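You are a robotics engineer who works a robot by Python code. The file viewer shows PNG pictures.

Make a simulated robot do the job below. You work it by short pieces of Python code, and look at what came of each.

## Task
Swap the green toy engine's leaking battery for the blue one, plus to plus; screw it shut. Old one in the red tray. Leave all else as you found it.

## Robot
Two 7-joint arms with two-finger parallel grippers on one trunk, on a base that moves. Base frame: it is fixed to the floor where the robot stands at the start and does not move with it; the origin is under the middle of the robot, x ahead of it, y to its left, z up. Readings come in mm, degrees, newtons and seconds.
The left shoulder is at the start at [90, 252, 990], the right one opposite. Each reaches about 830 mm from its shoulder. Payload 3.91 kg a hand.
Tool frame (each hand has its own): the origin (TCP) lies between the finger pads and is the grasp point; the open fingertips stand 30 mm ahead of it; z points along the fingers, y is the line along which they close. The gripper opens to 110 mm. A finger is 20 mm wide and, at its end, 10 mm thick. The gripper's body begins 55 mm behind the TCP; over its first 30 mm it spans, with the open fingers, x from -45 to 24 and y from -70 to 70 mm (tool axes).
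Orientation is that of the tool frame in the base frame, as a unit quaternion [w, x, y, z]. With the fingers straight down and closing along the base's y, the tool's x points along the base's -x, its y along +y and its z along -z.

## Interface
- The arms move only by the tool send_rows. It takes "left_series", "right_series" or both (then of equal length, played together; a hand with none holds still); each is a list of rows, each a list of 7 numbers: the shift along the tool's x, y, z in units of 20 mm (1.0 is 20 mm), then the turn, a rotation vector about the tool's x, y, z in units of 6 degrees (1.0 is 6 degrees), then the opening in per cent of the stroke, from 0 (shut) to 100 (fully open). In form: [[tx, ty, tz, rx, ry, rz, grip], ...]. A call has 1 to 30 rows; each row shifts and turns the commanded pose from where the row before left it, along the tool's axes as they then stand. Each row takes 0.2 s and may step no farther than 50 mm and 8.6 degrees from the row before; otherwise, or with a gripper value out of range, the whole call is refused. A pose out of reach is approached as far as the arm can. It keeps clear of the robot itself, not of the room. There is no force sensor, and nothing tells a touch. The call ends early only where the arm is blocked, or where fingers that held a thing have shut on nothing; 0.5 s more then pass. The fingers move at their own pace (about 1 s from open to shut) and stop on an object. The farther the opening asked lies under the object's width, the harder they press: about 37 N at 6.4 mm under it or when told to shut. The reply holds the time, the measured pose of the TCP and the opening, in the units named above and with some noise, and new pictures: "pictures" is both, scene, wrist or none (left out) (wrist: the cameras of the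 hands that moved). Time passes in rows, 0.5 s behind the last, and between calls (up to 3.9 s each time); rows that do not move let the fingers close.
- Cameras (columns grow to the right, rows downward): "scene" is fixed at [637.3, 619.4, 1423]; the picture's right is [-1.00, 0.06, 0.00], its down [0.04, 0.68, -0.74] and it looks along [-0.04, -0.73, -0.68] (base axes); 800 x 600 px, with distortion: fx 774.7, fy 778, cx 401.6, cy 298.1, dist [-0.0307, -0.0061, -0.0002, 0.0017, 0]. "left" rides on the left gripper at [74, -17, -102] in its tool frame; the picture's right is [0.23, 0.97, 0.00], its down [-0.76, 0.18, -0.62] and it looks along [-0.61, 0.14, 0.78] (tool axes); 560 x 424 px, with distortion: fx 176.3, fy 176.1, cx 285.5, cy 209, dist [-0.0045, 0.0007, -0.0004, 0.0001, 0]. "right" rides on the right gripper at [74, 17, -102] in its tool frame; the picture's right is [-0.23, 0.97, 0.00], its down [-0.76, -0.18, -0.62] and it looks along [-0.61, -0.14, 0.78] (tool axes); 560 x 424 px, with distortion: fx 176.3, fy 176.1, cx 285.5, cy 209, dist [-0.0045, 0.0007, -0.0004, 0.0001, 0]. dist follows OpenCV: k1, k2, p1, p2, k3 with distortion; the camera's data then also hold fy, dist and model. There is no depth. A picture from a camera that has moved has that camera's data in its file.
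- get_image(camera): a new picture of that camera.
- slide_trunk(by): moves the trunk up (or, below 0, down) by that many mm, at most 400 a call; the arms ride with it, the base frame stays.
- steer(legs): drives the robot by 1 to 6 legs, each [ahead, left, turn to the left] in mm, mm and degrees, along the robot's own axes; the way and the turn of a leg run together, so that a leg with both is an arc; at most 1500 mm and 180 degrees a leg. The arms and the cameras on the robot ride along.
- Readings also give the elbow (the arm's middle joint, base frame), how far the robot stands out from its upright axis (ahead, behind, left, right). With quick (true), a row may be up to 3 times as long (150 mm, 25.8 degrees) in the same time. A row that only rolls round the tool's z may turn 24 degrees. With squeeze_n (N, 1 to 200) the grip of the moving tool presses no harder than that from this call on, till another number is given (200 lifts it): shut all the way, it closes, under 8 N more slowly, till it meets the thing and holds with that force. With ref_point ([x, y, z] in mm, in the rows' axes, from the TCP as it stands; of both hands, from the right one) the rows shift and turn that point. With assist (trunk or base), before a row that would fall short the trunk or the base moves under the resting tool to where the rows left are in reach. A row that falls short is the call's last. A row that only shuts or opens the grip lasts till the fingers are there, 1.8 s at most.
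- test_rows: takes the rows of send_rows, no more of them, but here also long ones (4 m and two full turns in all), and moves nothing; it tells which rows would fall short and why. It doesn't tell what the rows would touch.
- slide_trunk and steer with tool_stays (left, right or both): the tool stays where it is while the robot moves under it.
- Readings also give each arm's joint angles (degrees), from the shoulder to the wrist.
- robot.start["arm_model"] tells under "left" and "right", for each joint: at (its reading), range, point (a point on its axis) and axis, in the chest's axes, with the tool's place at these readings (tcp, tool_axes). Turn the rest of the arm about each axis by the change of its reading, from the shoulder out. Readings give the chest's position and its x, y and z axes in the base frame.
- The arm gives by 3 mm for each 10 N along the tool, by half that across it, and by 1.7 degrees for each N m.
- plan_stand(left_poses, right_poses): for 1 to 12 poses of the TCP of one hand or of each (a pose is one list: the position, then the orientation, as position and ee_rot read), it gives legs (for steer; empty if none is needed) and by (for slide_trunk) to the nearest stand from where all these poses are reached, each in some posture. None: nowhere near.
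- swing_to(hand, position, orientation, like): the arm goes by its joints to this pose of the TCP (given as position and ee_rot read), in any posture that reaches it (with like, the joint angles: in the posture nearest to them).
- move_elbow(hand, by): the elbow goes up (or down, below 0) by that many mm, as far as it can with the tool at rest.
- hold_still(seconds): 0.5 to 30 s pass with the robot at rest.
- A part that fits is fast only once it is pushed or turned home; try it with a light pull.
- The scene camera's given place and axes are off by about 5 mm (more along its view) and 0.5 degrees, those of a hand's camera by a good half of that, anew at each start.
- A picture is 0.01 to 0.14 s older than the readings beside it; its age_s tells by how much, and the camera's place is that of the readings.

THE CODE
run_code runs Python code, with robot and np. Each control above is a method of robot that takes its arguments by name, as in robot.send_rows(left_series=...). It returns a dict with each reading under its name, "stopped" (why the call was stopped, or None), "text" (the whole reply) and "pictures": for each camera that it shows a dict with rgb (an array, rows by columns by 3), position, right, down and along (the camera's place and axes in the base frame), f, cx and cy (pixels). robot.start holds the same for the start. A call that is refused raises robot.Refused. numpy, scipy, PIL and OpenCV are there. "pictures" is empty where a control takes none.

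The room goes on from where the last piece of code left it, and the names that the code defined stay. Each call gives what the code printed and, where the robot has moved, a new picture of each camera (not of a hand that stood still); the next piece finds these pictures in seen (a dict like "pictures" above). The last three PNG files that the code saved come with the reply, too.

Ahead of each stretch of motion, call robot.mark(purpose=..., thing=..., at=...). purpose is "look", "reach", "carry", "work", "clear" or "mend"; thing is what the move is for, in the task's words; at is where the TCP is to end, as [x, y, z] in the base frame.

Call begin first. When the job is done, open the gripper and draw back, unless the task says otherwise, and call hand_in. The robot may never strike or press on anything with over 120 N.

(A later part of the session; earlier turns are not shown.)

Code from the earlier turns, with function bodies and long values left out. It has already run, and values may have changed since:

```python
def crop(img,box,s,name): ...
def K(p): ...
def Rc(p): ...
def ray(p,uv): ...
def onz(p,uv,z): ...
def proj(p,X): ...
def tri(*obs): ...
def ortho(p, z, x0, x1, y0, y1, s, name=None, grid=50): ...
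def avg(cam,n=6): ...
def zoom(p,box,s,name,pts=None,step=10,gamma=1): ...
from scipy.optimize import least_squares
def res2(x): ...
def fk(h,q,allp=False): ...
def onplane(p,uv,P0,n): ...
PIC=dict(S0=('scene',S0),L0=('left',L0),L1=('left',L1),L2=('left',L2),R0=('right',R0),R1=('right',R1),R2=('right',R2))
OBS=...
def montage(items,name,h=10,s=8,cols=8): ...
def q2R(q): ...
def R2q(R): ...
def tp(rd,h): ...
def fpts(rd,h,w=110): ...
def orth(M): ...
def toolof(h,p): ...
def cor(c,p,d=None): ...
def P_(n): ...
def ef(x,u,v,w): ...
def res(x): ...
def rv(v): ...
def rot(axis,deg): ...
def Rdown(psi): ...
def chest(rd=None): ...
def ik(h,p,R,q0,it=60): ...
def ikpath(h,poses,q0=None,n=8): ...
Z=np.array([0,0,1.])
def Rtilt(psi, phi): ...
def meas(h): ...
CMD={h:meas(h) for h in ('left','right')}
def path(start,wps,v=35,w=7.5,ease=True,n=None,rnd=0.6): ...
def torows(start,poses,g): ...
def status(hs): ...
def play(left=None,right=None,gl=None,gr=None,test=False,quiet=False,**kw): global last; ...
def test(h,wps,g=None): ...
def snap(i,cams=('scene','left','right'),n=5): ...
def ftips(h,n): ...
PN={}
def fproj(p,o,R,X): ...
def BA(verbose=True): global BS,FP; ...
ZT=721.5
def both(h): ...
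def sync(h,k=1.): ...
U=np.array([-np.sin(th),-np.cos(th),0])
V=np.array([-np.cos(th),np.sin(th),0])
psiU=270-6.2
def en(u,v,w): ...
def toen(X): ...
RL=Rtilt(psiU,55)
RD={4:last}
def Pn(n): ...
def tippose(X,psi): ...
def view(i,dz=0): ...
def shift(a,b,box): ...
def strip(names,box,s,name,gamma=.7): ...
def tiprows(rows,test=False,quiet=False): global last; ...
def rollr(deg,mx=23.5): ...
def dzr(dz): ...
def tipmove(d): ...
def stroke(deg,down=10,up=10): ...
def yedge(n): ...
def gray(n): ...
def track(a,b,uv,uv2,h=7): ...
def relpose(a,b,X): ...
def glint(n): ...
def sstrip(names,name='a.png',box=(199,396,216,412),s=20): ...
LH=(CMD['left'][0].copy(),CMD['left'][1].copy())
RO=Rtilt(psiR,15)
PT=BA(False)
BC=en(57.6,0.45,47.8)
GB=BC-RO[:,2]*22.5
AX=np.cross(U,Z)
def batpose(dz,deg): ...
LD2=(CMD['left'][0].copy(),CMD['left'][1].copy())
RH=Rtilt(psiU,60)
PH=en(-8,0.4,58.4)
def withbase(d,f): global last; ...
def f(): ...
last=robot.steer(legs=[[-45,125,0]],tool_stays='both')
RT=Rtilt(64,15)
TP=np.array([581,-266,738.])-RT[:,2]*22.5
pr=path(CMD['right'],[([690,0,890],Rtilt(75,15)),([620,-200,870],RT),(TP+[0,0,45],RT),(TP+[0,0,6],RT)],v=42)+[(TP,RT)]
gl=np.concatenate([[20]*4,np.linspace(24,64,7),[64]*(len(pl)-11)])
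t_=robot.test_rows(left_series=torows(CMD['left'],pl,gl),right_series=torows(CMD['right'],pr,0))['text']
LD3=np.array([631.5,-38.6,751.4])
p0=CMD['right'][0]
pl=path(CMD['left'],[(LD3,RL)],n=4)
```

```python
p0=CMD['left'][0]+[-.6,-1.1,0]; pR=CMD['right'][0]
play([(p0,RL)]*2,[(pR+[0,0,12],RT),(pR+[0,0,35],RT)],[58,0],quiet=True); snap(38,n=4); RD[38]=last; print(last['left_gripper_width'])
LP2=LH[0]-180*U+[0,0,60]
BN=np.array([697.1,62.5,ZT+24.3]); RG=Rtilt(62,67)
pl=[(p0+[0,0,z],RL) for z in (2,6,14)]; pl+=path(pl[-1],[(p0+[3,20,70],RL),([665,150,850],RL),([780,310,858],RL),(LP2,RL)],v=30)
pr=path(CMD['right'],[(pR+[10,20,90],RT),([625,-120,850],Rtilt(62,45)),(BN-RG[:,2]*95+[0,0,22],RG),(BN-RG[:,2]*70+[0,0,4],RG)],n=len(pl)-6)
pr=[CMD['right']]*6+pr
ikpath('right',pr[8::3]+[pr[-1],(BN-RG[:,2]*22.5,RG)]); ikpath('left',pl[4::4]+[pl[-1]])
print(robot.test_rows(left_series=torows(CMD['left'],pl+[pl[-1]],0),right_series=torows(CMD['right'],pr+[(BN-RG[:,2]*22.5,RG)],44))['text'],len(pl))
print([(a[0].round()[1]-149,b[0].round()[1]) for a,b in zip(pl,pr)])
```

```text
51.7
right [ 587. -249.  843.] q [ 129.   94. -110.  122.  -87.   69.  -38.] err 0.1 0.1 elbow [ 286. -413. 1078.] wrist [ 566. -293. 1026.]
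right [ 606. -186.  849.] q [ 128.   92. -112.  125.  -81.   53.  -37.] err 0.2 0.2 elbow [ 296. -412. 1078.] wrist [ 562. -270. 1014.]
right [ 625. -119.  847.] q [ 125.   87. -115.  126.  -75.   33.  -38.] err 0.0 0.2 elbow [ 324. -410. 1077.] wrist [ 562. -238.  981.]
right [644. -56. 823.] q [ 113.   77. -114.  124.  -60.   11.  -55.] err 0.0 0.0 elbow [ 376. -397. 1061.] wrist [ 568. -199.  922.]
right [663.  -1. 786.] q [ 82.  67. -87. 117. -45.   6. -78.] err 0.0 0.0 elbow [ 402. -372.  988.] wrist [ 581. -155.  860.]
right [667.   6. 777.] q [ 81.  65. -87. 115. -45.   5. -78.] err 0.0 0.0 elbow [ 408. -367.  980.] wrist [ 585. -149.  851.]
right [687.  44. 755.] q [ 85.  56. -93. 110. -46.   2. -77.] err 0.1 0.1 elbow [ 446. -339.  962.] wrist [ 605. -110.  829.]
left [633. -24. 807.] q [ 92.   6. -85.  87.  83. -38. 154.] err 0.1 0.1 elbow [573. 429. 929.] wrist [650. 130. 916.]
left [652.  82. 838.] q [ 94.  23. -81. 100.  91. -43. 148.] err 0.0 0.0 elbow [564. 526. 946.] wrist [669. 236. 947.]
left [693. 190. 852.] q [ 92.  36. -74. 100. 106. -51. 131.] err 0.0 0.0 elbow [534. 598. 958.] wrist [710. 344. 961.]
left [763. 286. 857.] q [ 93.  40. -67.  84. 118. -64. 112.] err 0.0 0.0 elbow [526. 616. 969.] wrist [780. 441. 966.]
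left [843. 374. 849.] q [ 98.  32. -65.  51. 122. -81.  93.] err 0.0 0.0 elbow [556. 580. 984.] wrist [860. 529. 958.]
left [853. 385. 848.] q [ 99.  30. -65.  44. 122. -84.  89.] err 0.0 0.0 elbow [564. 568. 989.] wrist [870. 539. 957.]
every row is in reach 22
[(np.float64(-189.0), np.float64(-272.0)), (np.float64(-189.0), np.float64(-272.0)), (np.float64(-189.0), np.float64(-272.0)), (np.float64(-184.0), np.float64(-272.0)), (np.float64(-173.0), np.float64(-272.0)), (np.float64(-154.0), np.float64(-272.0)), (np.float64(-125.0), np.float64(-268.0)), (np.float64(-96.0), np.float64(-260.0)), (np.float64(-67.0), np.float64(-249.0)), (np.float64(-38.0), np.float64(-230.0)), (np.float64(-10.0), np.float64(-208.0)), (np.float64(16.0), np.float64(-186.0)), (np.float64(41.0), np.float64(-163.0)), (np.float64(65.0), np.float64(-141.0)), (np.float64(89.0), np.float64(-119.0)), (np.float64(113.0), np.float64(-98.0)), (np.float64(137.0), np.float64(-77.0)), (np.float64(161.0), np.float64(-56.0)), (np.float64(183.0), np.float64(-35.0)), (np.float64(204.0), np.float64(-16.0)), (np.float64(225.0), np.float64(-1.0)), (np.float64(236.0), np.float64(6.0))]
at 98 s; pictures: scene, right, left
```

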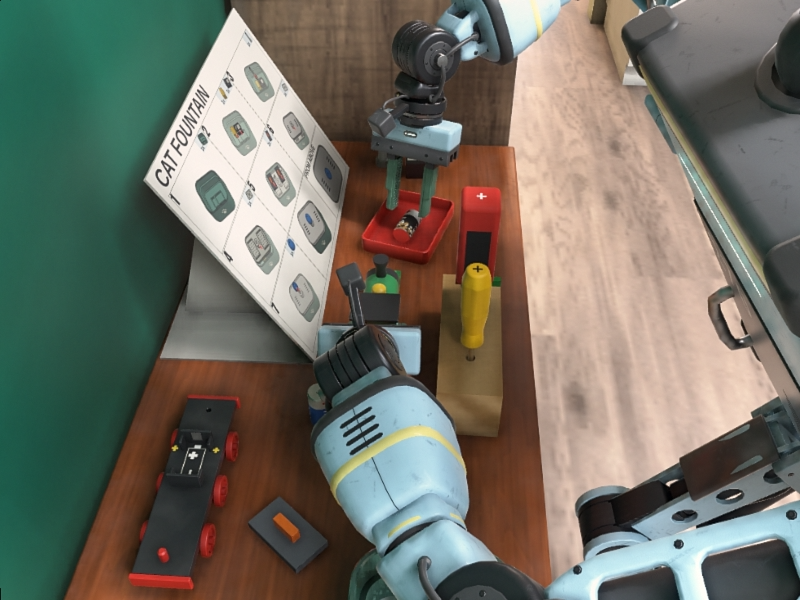

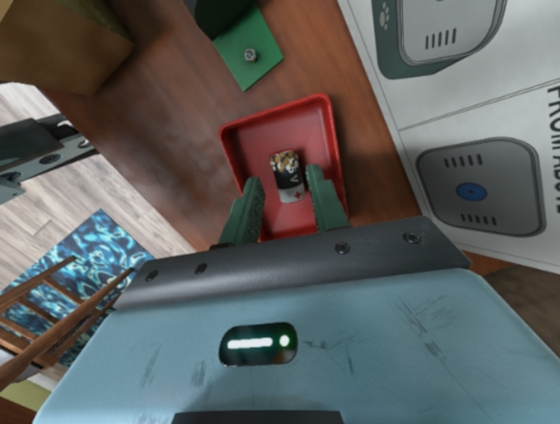

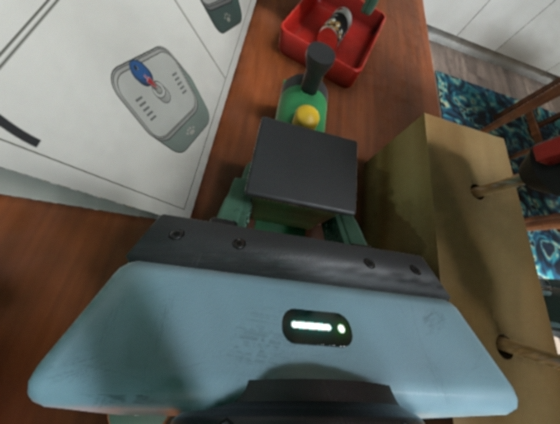

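```python
robot.mark(purpose='reach',thing='blue battery',at=pr[-1][0].round().tolist())
play(pl,pr,0,[34]*8+[44]*(len(pr)-8)); snap(39); RD[39]=last
def cyl(c,ax,L=48.5,r=13.1,n=16):
    ax=np.array(ax,float); a=np.cross(ax,[.3,.5,.1]); a/=np.linalg.norm(a); b=np.cross(ax,a)
    return [np.array(c)+ax*s+r*(a*np.cos(t)+b*np.sin(t)) for s in (-L/2,L/2) for t in np.linspace(0,2*np.pi,n,endpoint=False)]
zoom(P_('R39'),(235,115,345,215),9,'a.png',proj(P_('R39'),cyl(BN,Z)),gamma=.7); zoom(P_('S39'),(295,340,385,440),9,'b.png',proj(P_('S39'),cyl(BN,Z)),gamma=.7); zoom(P_('S39'),(100,480,200,600),7,'c.png',gamma=.7)
```

```text
t 103.2 rows 22 chest [260.8, 173.3, 1096.8]
left pos [853.7 384.4 847.8] err [ 0.4 -0.2 -0.2] rot err [ 0.1  0.1 -0.2] read [855.3, 382.9, 848.1] w 51.7 q [99.6, 29.4, -64.5, 42.9, 122.1, -84.8, 89.1] elb [563.3, 565.5, 989.0]
right pos [668.3   5.4 775.4] err [ 1.5 -0.2 -1.8] rot err [-0.2 -0.1 -0.1] read [668.8, 7.1, 776.3] w 48.8 q [82.2, 64.3, -88.5, 115.0, -43.3, 5.1, -79.6] elb [409.2, -364.1, 979.2]
at 103 s; pictures: scene, right, left, a.png, b.png, c.png
```

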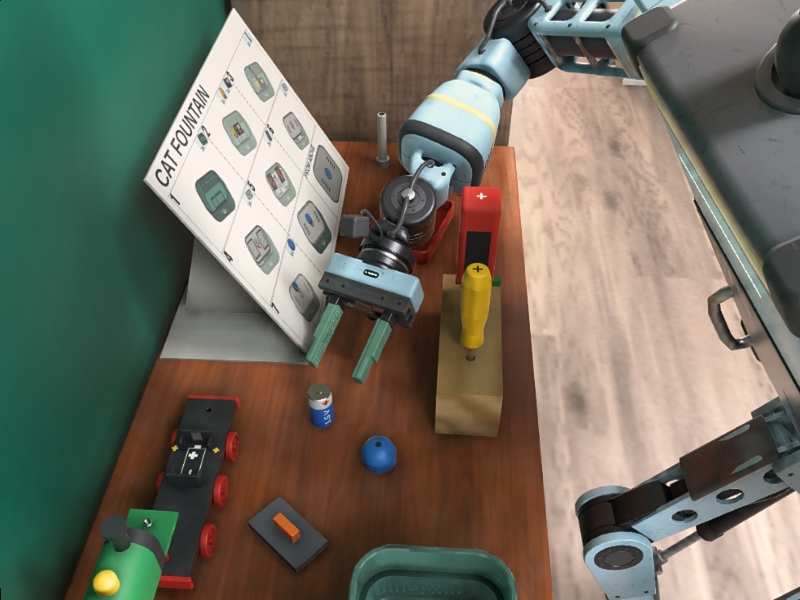

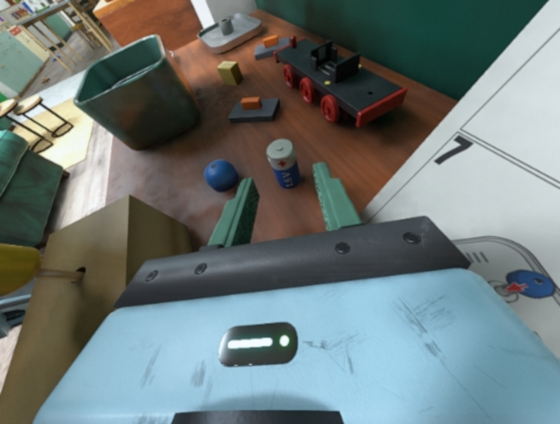

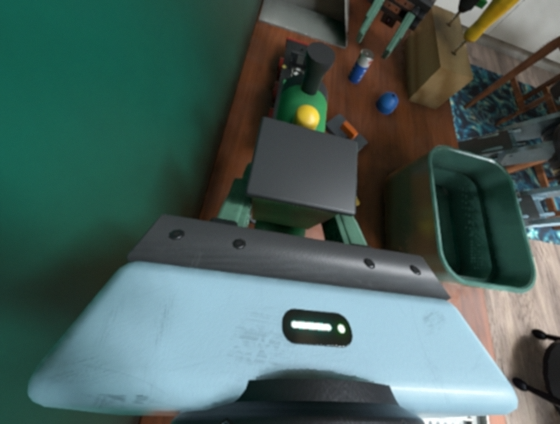

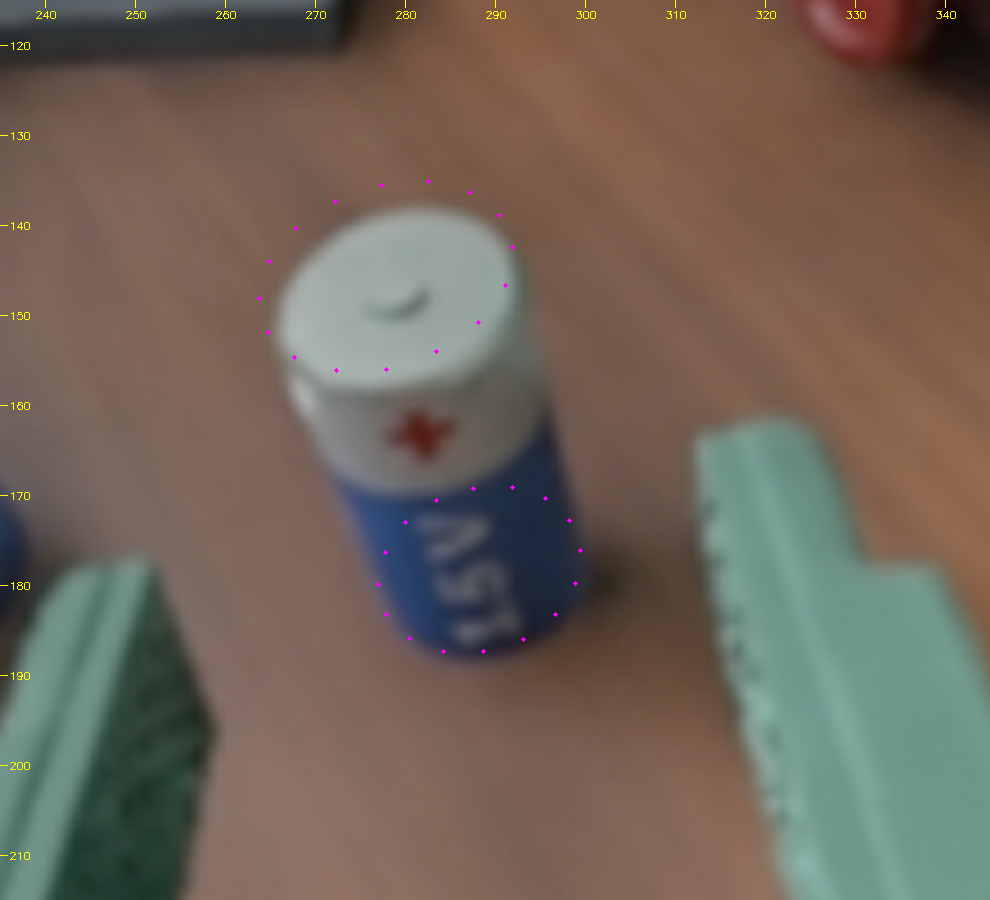

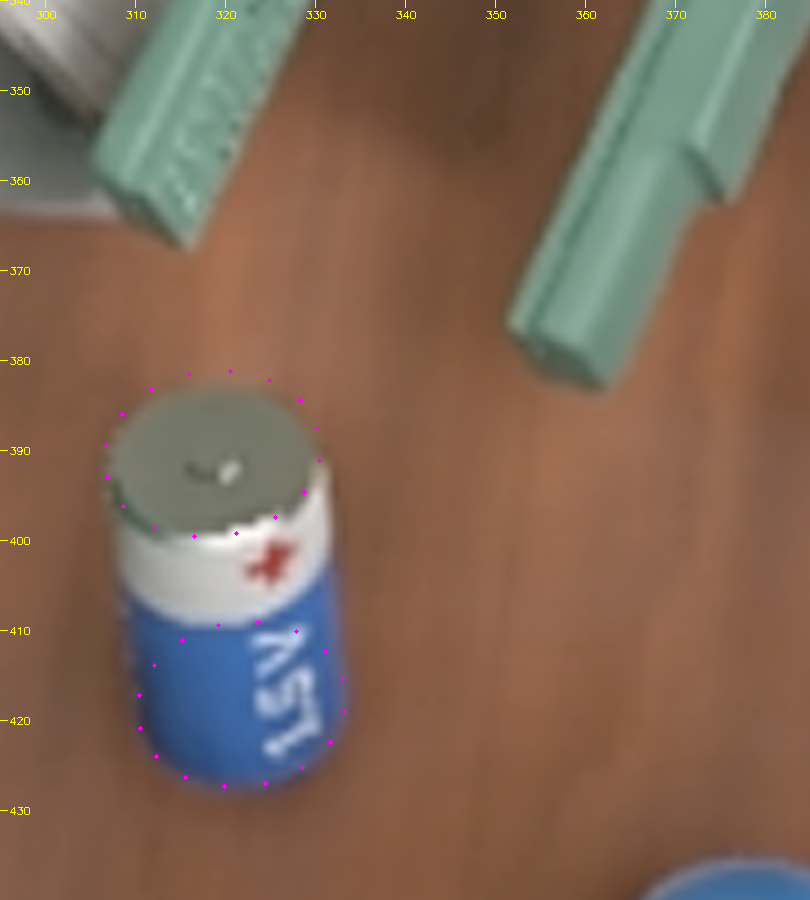

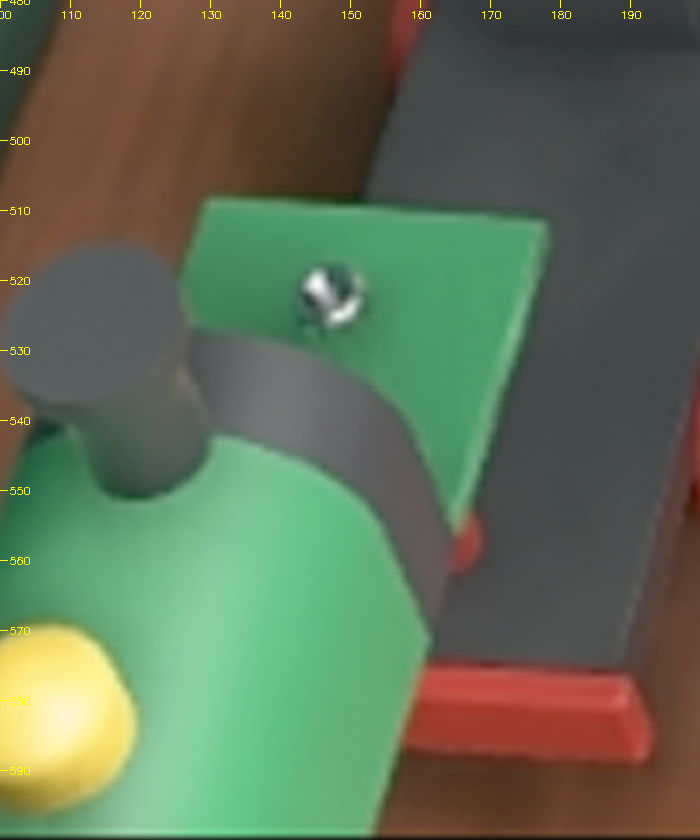

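```python
sync('right'); BN=np.array([697.2,62.5,745.0]); GN=BN-RG[:,2]*22.5
robot.mark(purpose='reach',thing='blue battery',at=GN.round().tolist())
pr=path(CMD['right'],[(GN,RG)],v=15)
play(None,pr+[pr[-1]],gr=[44]*(len(pr)-2)+[40,35,0]); snap(40); RD[40]=last
zoom(P_('R40'),(235,135,345,245),9,'a.png',proj(P_('R40'),cyl(BN-[0,0,.9],Z,46.8)),gamma=.7); zoom(P_('S40'),(285,350,375,440),9,'b.png',proj(P_('S40'),cyl(BN-[0,0,.9],Z,46.8)),gamma=.7)
```

```text
t 105.1 rows 6 chest [261.0, 173.4, 1096.8]
right pos [686.4  42.6 753.3] err [-1.1 -1.6 -0.5] rot err [-0.1 -0.1 -0. ] read [687.6, 44.5, 752.5] w 24.5 q [84.6, 56.1, -92.5, 109.5, -44.3, 1.6, -78.2] elb [450.6, -334.6, 956.9]
at 105 s; pictures: scene, right, a.png, b.png
```

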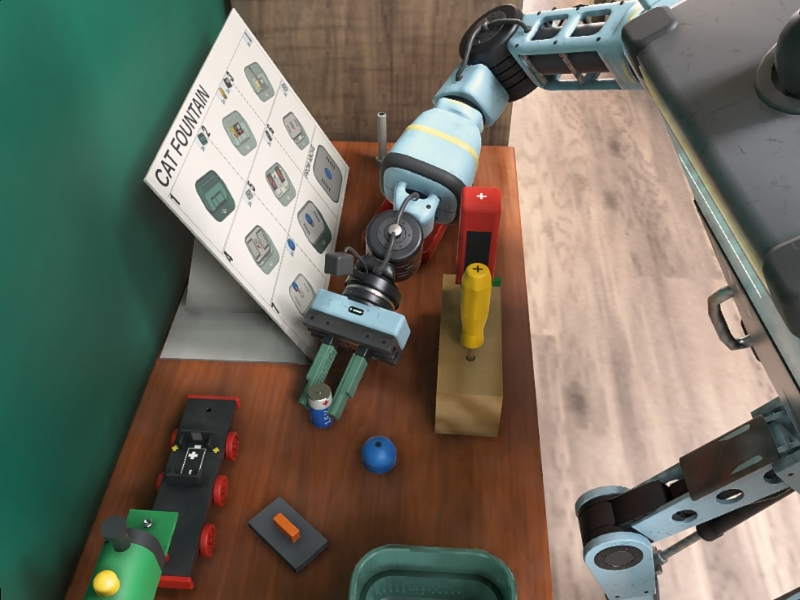

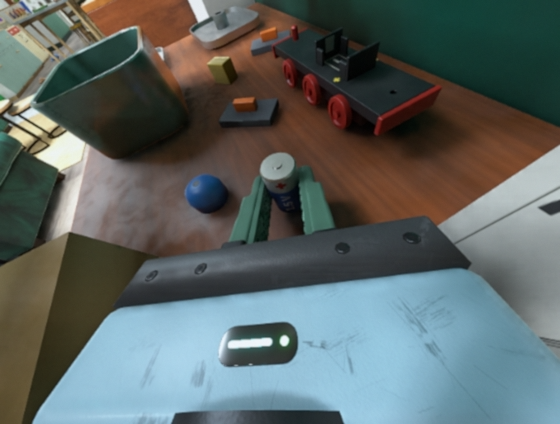

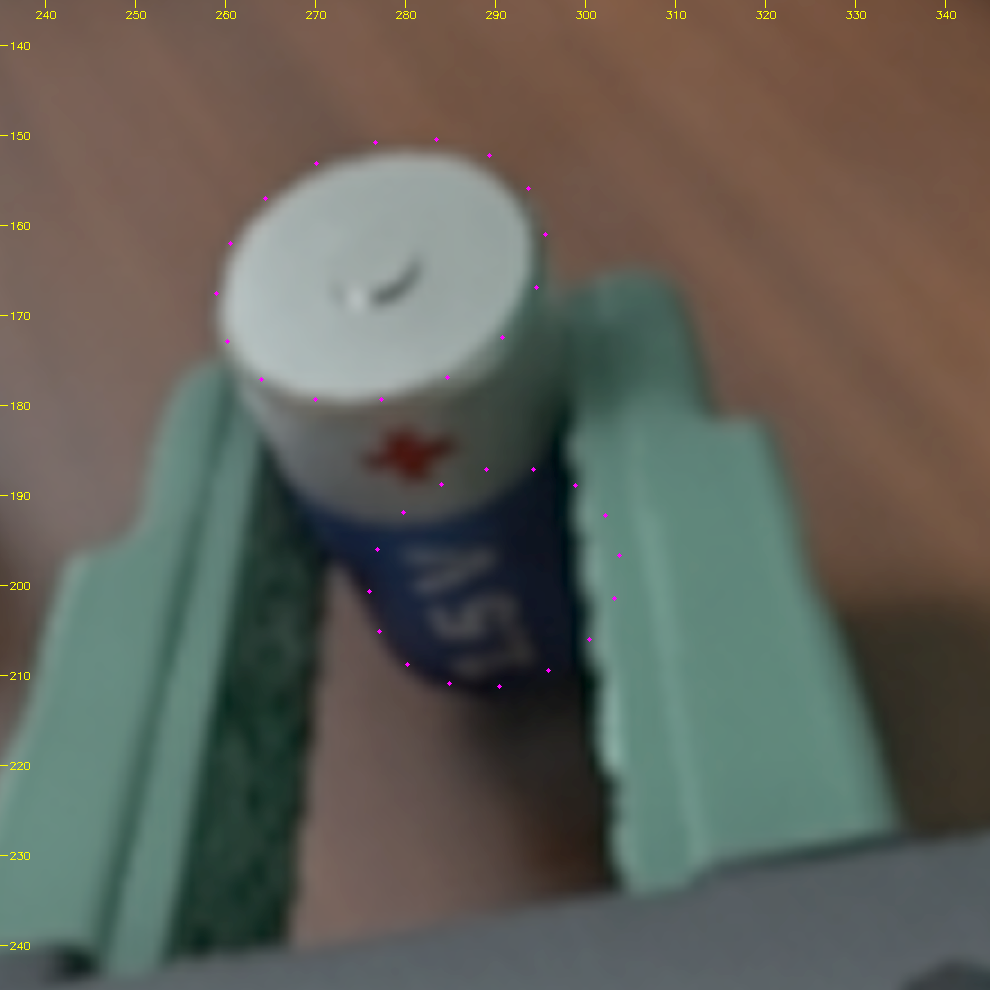

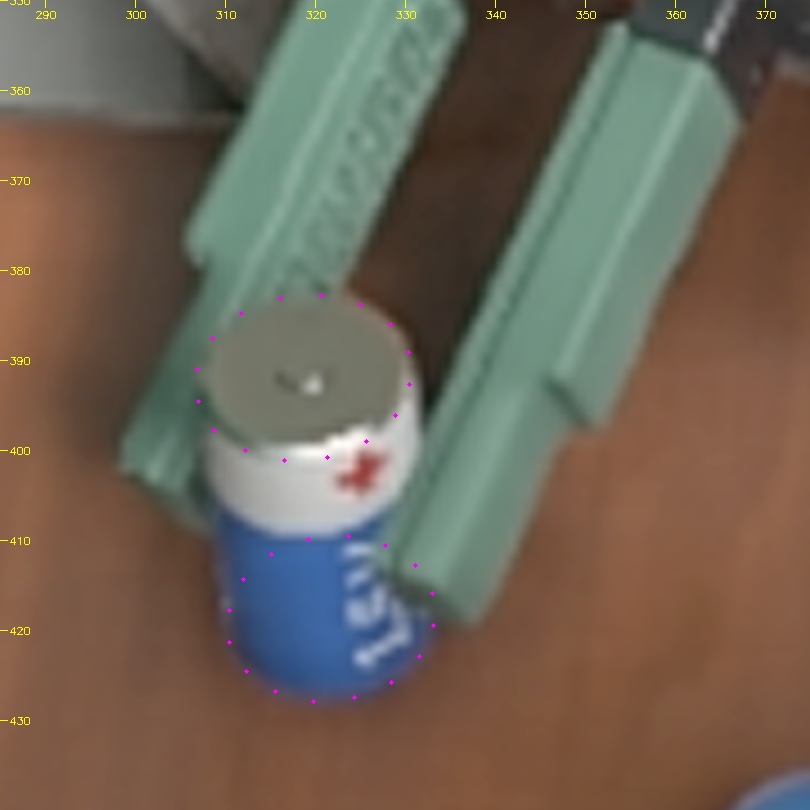

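```python
t,R=toolof('right',PIC['R40'][1]); BT=R.T@(BN-t); AT=R.T@Z; print(BT,AT)
def blob(n,uv,h=5,mode='dark'):
    im=PIC[n][1]['rgb'].astype(float); uv=np.array(uv,float)
    for _ in range(4):
        u,v=np.round(uv).astype(int); a=im[v-h:v+h+1,u-h:u+h+1]; vv,uu=np.mgrid[v-h:v+h+1,u-h:u+h+1]
        f={'dark':-a.sum(2),'yellow':a[...,0]+a[...,1]-2*a[...,2],'red':a[...,0]-a[...,1],'bright':a.sum(2)}[mode]
        bg=np.median(np.concatenate([f[0],f[-1],f[:,0],f[:,-1]])); w=np.clip(f-bg-.3*(f.max()-bg),0,None); uv=np.array([(w*uu).sum(),(w*vv).sum()])/w.sum()
    return uv
def chassis(n,marks=(('hole',(208,410),'dark',4),('plusN',(215.3,450),'yellow',5),('plusF',(174,448),'yellow',4))):
    for k,uv,m,h in marks:
        a=onz(P_('S23'),blob('S23',uv,h,m),756.2); b=onz(P_(n),blob(n,uv,h,m),756.2); print(n,k,(toen(b)-toen(a)).round(2))
    d=shift('S23',n,(172,568,200,595))[0]; print('rear bumper',(toen(onz(P_(n),np.array([189.,582])+d,752))-toen(onz(P_(n),(189,582),752))).round(2))
chassis('S40')
RP=Rtilt(psiU,-23)
for via in ([(GN+[0,0,25],RG),([700,60,850],Rtilt(62,45)),([720,90,870],Rtilt(72,30)@rot(Z,90)),([760,120,860],RP)],
            [(GN+[0,0,25],RG),([690,60,850],Rtilt(62,50)@rot(Z,20)),([700,80,880],Rtilt(55,45)@rot(Z,100)),([730,110,880],Rtilt(60,35)@rot(Z,170)),([790,125,850],RP)]):
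    ikpath('right',via+[(BC-RP[:,2]*22.5,RP)]); print()
```

```text
[ 1.259  0.204 24.067] [ 0.92   0.002 -0.391]
S40 hole [ 1.63 -0.04  0.  ]
S40 plusN [ 1.73 -0.19  0.  ]
S40 plusF [1.31 0.29 0.  ]
rear bumper [ 0.94 -0.06  0.  ]
right [687.  44. 779.] q [ 93.  58. -99. 113. -42.  -1. -76.] err 0.0 0.1 elbow [ 455. -344.  987.] wrist [ 605. -110.  853.]
right [700  60 850] q [ 149.   35. -147.  120.    9.   -6.  -89.] err 0.1 0.1 elbow [ 537. -257. 1199.] wrist [637. -59. 984.]
right [720  90 870] q [ 150.   27. -138.  108.  119.  -23. -107.] err 0.0 0.1 elbow [ 556. -211. 1216.] wrist [ 691.   -0. 1034.]
right [760 120 860] q [ 149.   11. -144.   91.  152.  -31.  -52.] err 0.0 0.0 elbow [ 579. -126. 1224.] wrist [ 752.   46. 1035.]
right [826. 134. 790.] q [ 133.    6. -141.   66.  153.  -39.  -60.] err 0.0 0.0 elbow [ 608.  -93. 1133.] wrist [818.  60. 965.]

right [687.  44. 779.] q [ 93.  58. -99. 113. -42.  -1. -76.] err 0.0 0.1 elbow [ 455. -344.  987.] wrist [ 605. -110.  853.]
right [690  60 850] q [ 145.   41. -144.  122.   -5.   -9.  -60.] err 0.0 0.1 elbow [ 528. -282. 1175.] wrist [622. -68. 972.]
right [700  80 880] q [ 146.   39. -135.  124.   42.  -20.  -17.] err 0.0 0.0 elbow [ 533. -271. 1185.] wrist [ 623.  -30. 1014.]
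right [730 110 880] q [ 144.   31. -128.  111.   87.  -26.   12.] err 0.0 0.0 elbow [ 560. -228. 1185.] wrist [ 675.   16. 1036.]
right [790 125 850] q [ 131.   21. -116.   82.  117.  -49.  -35.] err 0.0 0.0 elbow [ 596. -172. 1128.] wrist [ 782.   51. 1025.]
right [826. 134. 790.] q [ 121.   14. -115.   66.  118.  -50.  -44.] err 0.2 0.2 elbow [ 607. -136. 1077.] wrist [817.  60. 965.]
at 105 s; pictures: none, as the robot has not moved
```

```python
BT=np.array([0.9,0.0,23.5]); BC2=en(57.8+1.5,0.45,47.8)
def nb(dz,du=0,dv=0,deg=0): R_=rot(AX,deg)@RP; return (BC2+dz*Z+du*U+dv*V-R_@BT,R_)
via=[(GN+[0,0,25],RG),([690,60,850],Rtilt(62,50)@rot(Z,20)),([700,80,880],Rtilt(55,45)@rot(Z,100)),([735,112,878],Rtilt(65,32)@rot(Z,170)),([790,130,850],RP),nb(32)]
pr=path(CMD['right'],via,v=28,w=8.3); print(len(pr))
ikpath('right',pr[3::4]+[pr[-1]],n=4)
print(robot.test_rows(right_series=torows(CMD['right'],pr[:29]+[nb(0)],0))['text'])
```

```text
27
right [690.  57. 837.] q [ 139.   45. -140.  122.   -9.  -10.  -65.] err 0.1 0.1 elbow [ 523. -299. 1143.] wrist [617. -76. 951.]
right [693.  67. 860.] q [ 146.   40. -141.  123.   12.  -13.  -48.] err 0.0 0.0 elbow [ 529. -280. 1177.] wrist [619. -56. 984.]
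right [697.  74. 872.] q [ 146.   40. -137.  124.   31.  -17.  -31.] err 0.0 0.0 elbow [ 531. -276. 1180.] wrist [ 619.  -41. 1001.]
right [705.  85. 880.] q [ 146.   37. -134.  122.   51.  -21.  -14.] err 0.0 0.0 elbow [ 538. -263. 1187.] wrist [ 630.  -21. 1019.]
right [723. 101. 879.] q [ 148.   29. -135.  114.   82.  -21.   -7.] err 0.0 0.0 elbow [ 554. -222. 1208.] wrist [ 665.    8. 1033.]
right [769. 123. 861.] q [ 138.   23. -125.   92.  118.  -38.  -27.] err 0.0 0.1 elbow [ 585. -185. 1164.] wrist [ 747.   41. 1031.]
right [825. 132. 823.] q [ 127.   15. -119.   68.  124.  -50.  -44.] err 0.0 0.0 elbow [ 606. -137. 1108.] wrist [817.  59. 998.]
every row is in reach
at 105 s; pictures: scene
```

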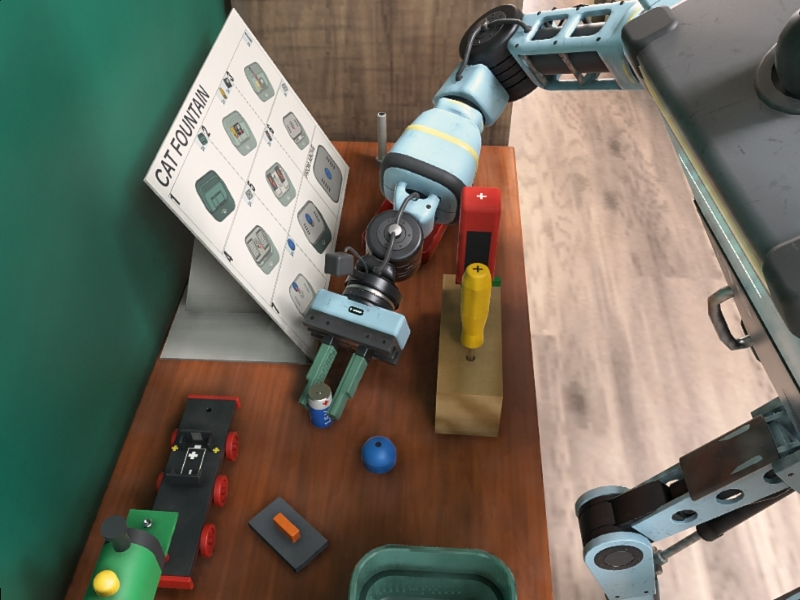

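```python
s0=np.array([706.8,-22.5,724]); se=np.array([152,-17,258.]); sl=np.linalg.norm(se); se/=sl; sw=np.array([-.108,-.994,0])
def dsign(X):
    d=X-s0; a=np.clip(d@se,0,sl); b=np.clip(d@sw,0,430); return np.linalg.norm(d-a*se-b*sw)
cl=[round(min(dsign(p_+R_@np.array(c)) for c in [(97,5,-112),(92,32,-112),(78,30,-92),(80,20,-130),(24,52,-55),(24,-52,-55),(-24,52,-55),(-24,-52,-55)])) for p_,R_ in pr+[nb(0)]]; print(cl)
if min(cl)>12:
    sync('right',.7)
    robot.mark(purpose='carry',thing='blue battery',at=nb(0)[0].round().tolist())
    play(None,pr[:13])
    if last['right_elbow'][2]>1080 and not last['stopped']:
        play(None,pr[13:]); snap(41); RD[41]=last
```

```text
[22, 37, 53, 69, 76, 76, 77, 79, 83, 86, 86, 87, 90, 93, 95, 95, 96, 99, 102, 105, 101, 98, 95, 76, 50, 35, 34, 37]
t 108.2 rows 13 chest [260.9, 173.4, 1097.5]
right pos [699.1  76.5 876.9] err [0.9 0.1 2.3] rot err [ 0.1  0.  -0. ] read [698.0, 77.1, 876.4] w 24.5 q [140.5, 43.1, -129.5, 123.7, 45.2, -21.8, -39.7] elb [524.3, -289.1, 1156.7]
t 111.5 rows 14 chest [260.8, 173.4, 1097.3]
right pos [826.1 130.8 825.1] err [ 0.6 -1.7  1.8] rot err [-0.   0.3 -0.1] read [825.3, 131.0, 824.4] w 24.5 q [121.9, 16.8, -108.9, 67.8, 114.0, -55.2, -41.0] elb [603.5, -152.5, 1080.7]
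at 112 s; pictures: scene, right
```

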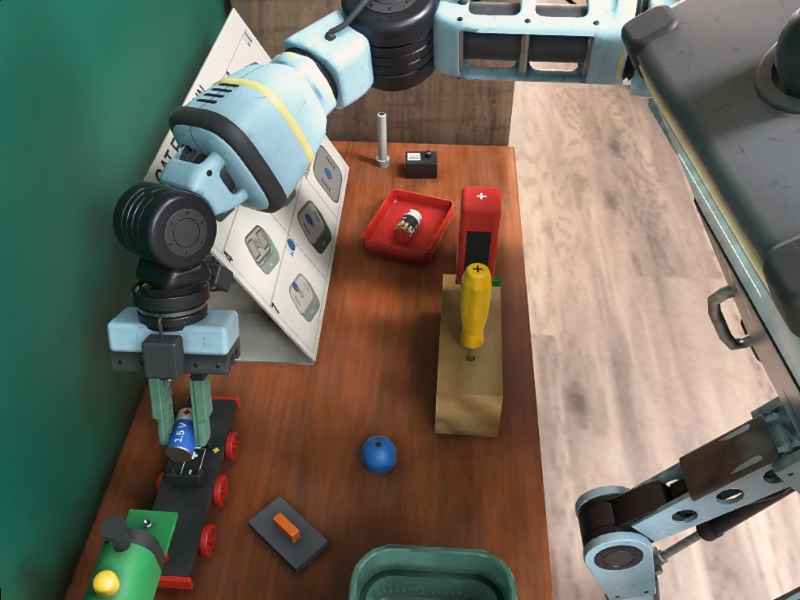

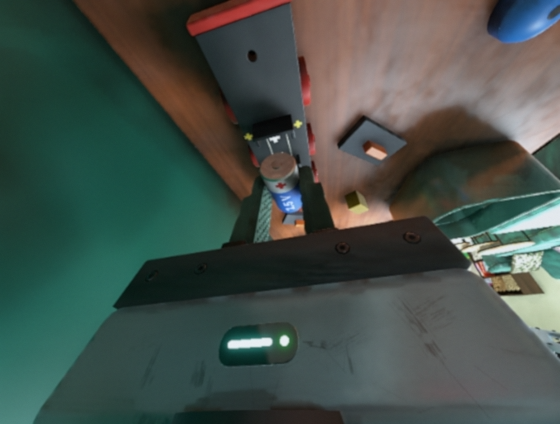

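```python
CH={k:PT[k]+1.45*U for k in ('hole','plusN','plusF','pwN','pwF','mwN','mwF','pin')}
def overlay(i,dt=np.zeros(3)):
    t,R=toolof('right',PIC['R%d'%i][1]); c=t+R@(BT-.9*AT); ax=R@AT; print('bat centre',toen(t+dt+R@BT).round(2),'cmd',toen(CMD['right'][0]+CMD['right'][1]@BT).round(2))
    zoom(P_('R%d'%i),(232,95,332,225),8,'a.png',proj(P_('R%d'%i),cyl(c,ax,46.8)+[x-dt for x in CH.values()]),gamma=.55,step=5)
    zoom(P_('S%d'%i),(150,400,225,495),11,'b.png',proj(P_('S%d'%i),cyl(c+dt,ax,46.8)+list(CH.values())),gamma=.6,step=5)
def locate(n):
    p_=P_(n); ks=[('hole','dark',8),('plusN','yellow',7),('plusF','yellow',7)]
    ks=[k for k in ks if proj(p_,CH[k[0]])[0][1]>10]
    uv=np.array([blob(n,proj(p_,CH[k])[0],h,m) for k,m,h in ks]); X=np.array([CH[k[0]] for k in ks])
    s=least_squares(lambda d:np.concatenate([(proj(p_,X-d)-uv).ravel()/.3,d/.8]),np.zeros(3)); print('dt',s.x.round(2),s.fun.round(1)); return s.x
dt=locate('R41'); overlay(41,dt)
```

```text
dt [-0.93  1.34 -0.9 ] [-1.1  1.6  1.6 -1.5  0.5 -0.9 -1.2  1.7 -1.1]
bat centre [59.69  0.8  80.67] cmd [59.3   0.45 79.8 ]
at 112 s; pictures: a.png, b.png
```

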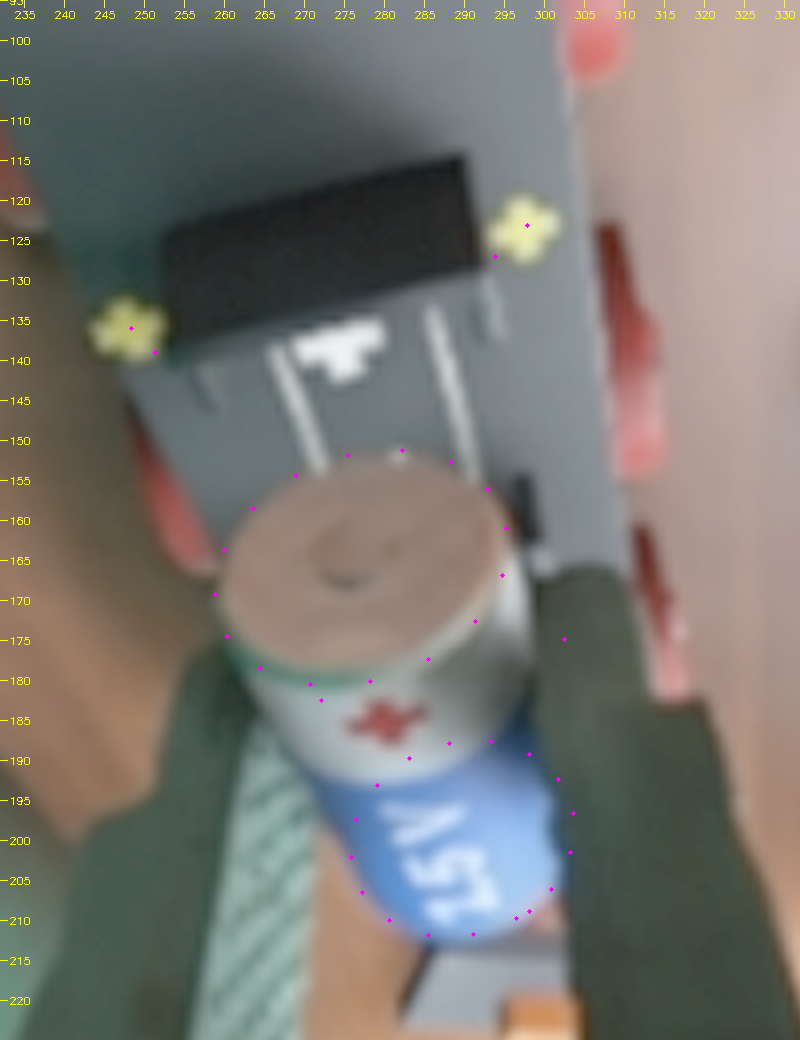

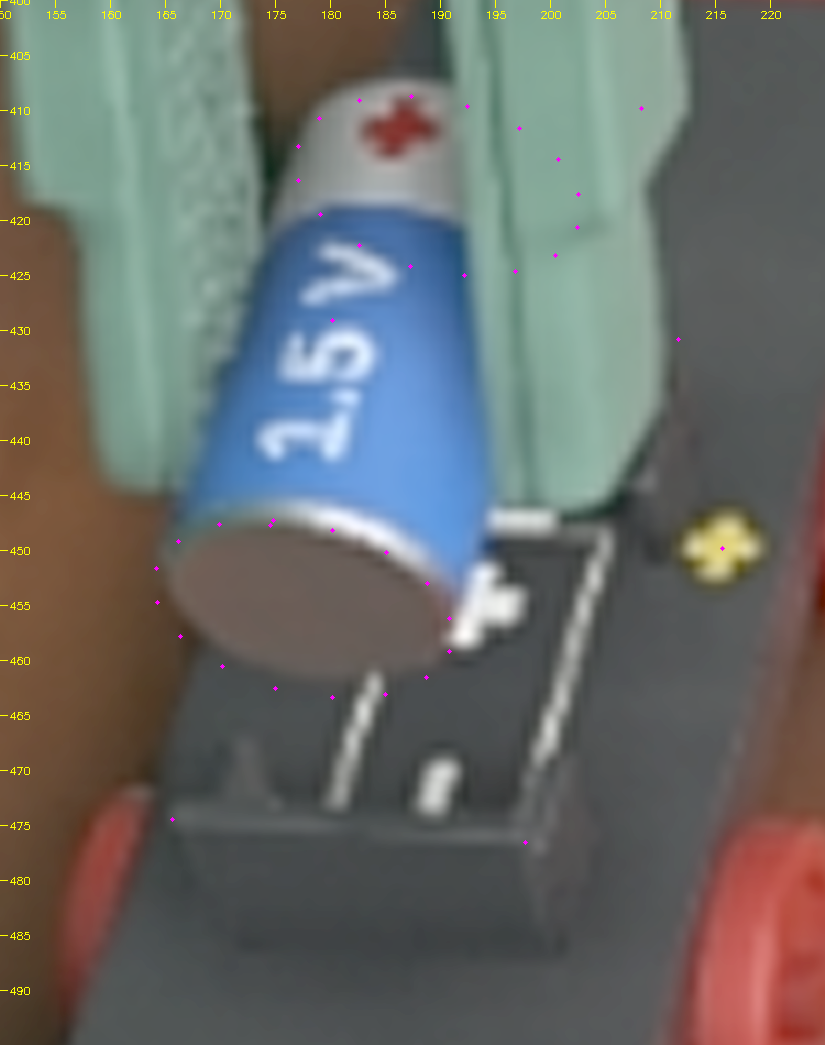

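```python
it=[]
for n in ('S35','L35','R35','R39','R40','R41'):
    for k in ('hole','plusN','plusF','pwN','pwF','mwN','mwF','f1','f2','f3','f4'):
        uv=proj(P_(n),CH.get(k,PT[k]))[0]
        if not(n=='S35' and k[0]=='f'): it.append((f'{k} {n} {uv[0]:.1f},{uv[1]:.1f}',(255*(PIC[n][1]['rgb']/255.)**.7).astype('u1'),uv))
montage(it,'a.png',h=8,s=11,cols=9)
zoom(P_('R40'),(300,15,400,100),12,'b.png',gamma=.5,step=5)
```

```text
at 112 s; pictures: a.png, b.png
```

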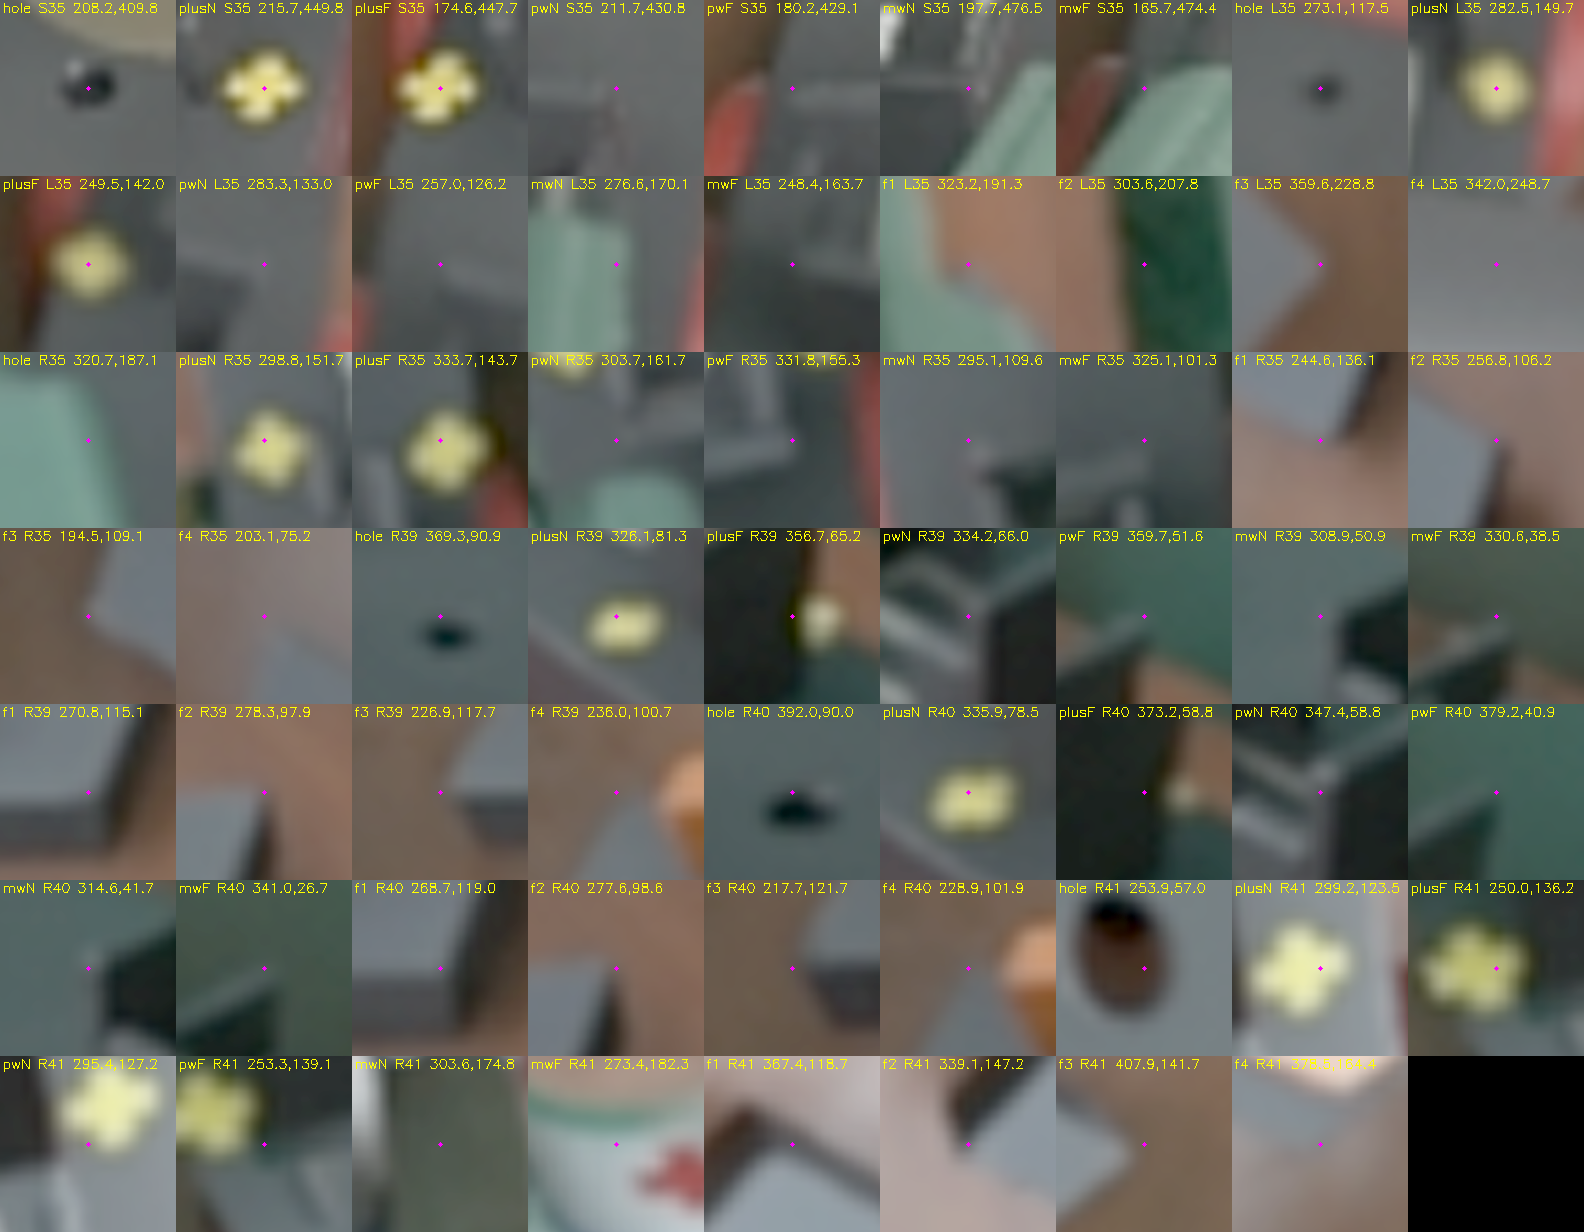

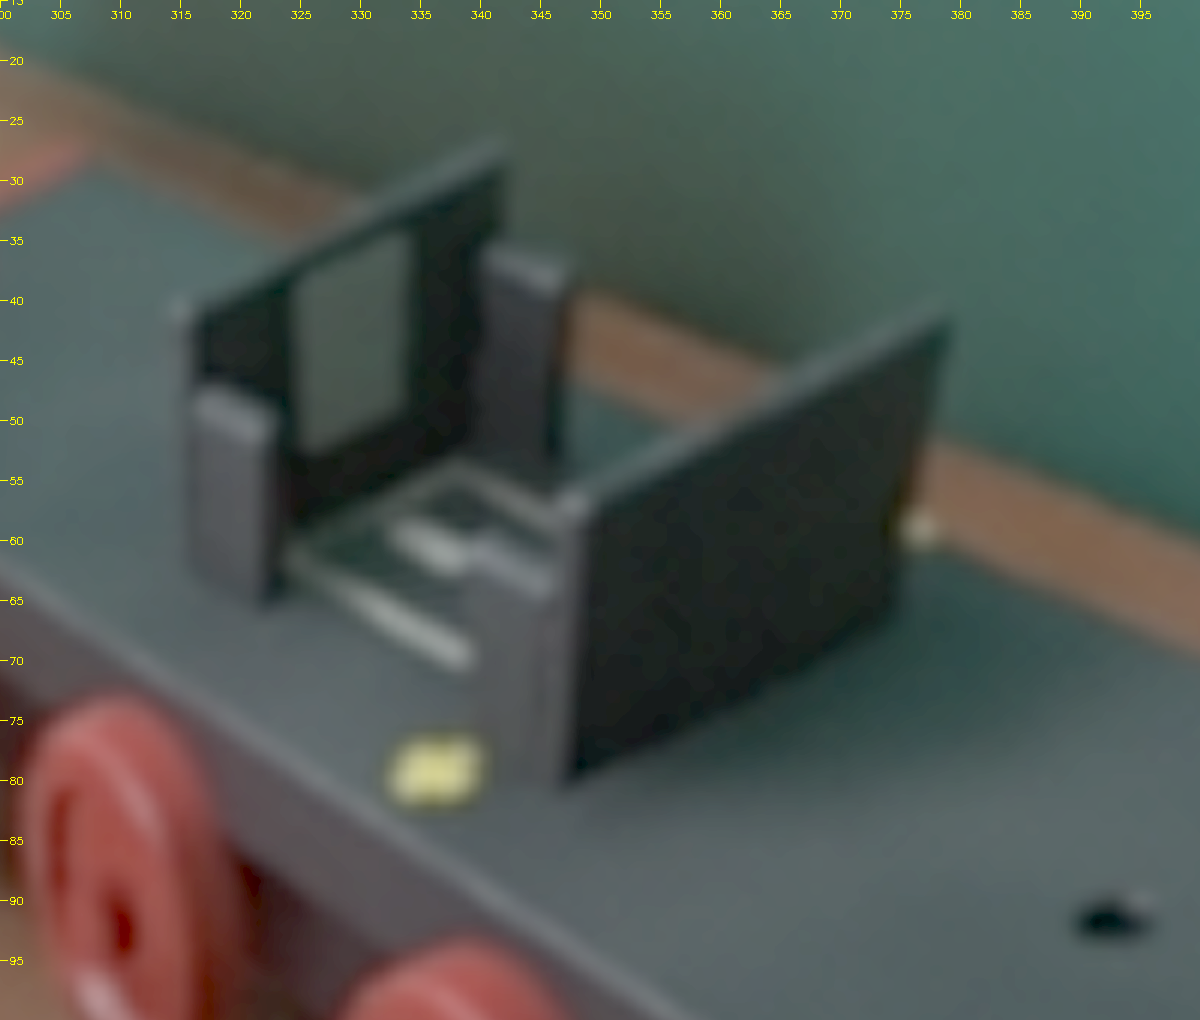

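```python
OBS['hole2']=dict(S35=(208.2,409.6),L35=(273.5,117.6),R39=(370,92.7),R40=(392.6,91.6),R41=(251.9,56))
OBS['plusN2']=dict(S35=(215.6,449.7),L35=(282.6,149.7),R35=(299.5,152.6),R39=(326.8,82.2),R40=(336.3,79.2),R41=(297.4,123.7))
OBS['plusF2']=dict(S35=(174.4,447.6),L35=(249.7,142),R35=(334.3,144.6),R41=(247.9,136.2))
OBS['pwN2']=dict(S35=(211,430.5),L35=(282.7,132.8),R35=(304.3,162.3),R39=(335.6,65.1),R40=(348.6,57.6),R41=(293,128.3))
OBS['pwF2']=dict(S35=(179.8,428.7),L35=(257,126),R35=(332,157),R39=(360,51.7),R40=(379.4,41),R41=(251.7,139.3))
OBS['mwN2']=dict(S35=(198,476.5),R35=(295.3,110),R39=(309.5,50.4),R40=(314.2,40.4))
OBS['mwF2']=dict(S35=(165.5,474.4),L35=(248.4,163.5),R35=(325.3,102),R39=(330.6,38.7),R40=(341,26.3))
OBS['pbN2']=dict(R40=(347.3,80.7),R41=(289.9,113.8)); OBS['pbF2']=dict(R40=(374.3,66.5),R41=(252,123.8))
OBS['f1'].update(R35=(244.6,136.5),R39=(271.5,116),R40=(269.5,119.3),R41=(366,119)); OBS['f2'].update(R35=(257,107),R39=(278,97.7),R40=(277,97.3),R41=(338.7,148))
OBS['f3'].update(L35=(359.8,228.8),R35=(194.7,110),R39=(227.4,117.7),R40=(218.3,121),R41=(407,142.7)); OBS['f4'].update(R35=(203.3,75.8),R39=(236.8,100),R40=(229.5,101))
PT=BA(False); print(PN['R41'],PN['R40'])
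for k in ('hole','plusN','plusF','pwN','pwF','mwN','mwF','pbN','pbF'): print(k,toen(PT[k+'2']).round(1),toen(PT[k]).round(1) if k in PT else '')
CH={k:PT[k+'2'] for k in ('hole','plusN','plusF','pwN','pwF','mwN','mwF','pbN','pbF')}
c41,(t,R)=Pn('R41'); print('bat',toen(t+R@BT),'axis',(R@AT)@np.array([U,V,Z]).T)
X,e=tri((c41,(276.8,165.2)),(P_('S41'),(189.5,415.4))); print('plus face',toen(X),e)
zoom(c41,(232,95,332,225),8,'a.png',proj(c41,cyl(t+R@(BT-.9*AT),R@AT,46.8)+list(CH.values())),gamma=.55,step=5)
zoom(P_('S41'),(150,400,225,495),11,'b.png',proj(P_('S41'),cyl(t+R@(BT-.9*AT),R@AT,46.8)+list(CH.values())),gamma=.6,step=5)
```

```text
scene [ 1.29  0.32  2.66 -0.34 -0.15 -0.03] [1.81 1.85 1.3  0.13 0.12 0.07]
left [-3.33  2.1  -2.17 -0.07  0.01 -0.11] [0.37 0.5  0.68 0.13 0.1  0.09]
right [ 1.56  1.32  2.66  0.17 -0.15  0.05] [0.3  0.4  0.59 0.09 0.09 0.09]
finger [ 0.86  0.82 -0.18  0.11] base [ 0.55  0.19  0.15 -0.09]
rms 0.6 [('b3 L1', array([-0.1,  0.9])), ('b5 L3', array([ 0. , -1.3])), ('bat L5', array([0.1, 1. ])), ('tip5 R5', array([-0.4, -1. ]))]
[-0.733 -0.059 -0.116 -0.02   0.01  -0.005] [-0.33  -0.39   0.142 -0.044  0.017  0.025]
hole [129.4   0.4  33.9] [126.9   0.6  35.1]
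plusN [77.  20.4 34.1] [75.1 20.7 35. ]
plusF [ 77.3 -23.7  34.3] [ 75.1 -23.   35.1]
pwN [87.5 16.1 53. ] [85.8 17.1 52.8]
pwF [ 87.5 -16.2  53.5] [ 85.5 -16.   53.7]
mwN [31.  16.2 53.4] [29.8 16.1 52.8]
mwF [ 31. -16.  54.] [ 29.6 -15.9  53.9]
pbN [87.5 15.7 34.4] 
pbF [ 87.  -16.3  33.6] 
bat [61.069  0.457 81.456] axis [1.    0.004 0.002]
plus face [83.629  0.37  81.5  ] [0.2, 0.2]
at 112 s; pictures: a.png, b.png
```

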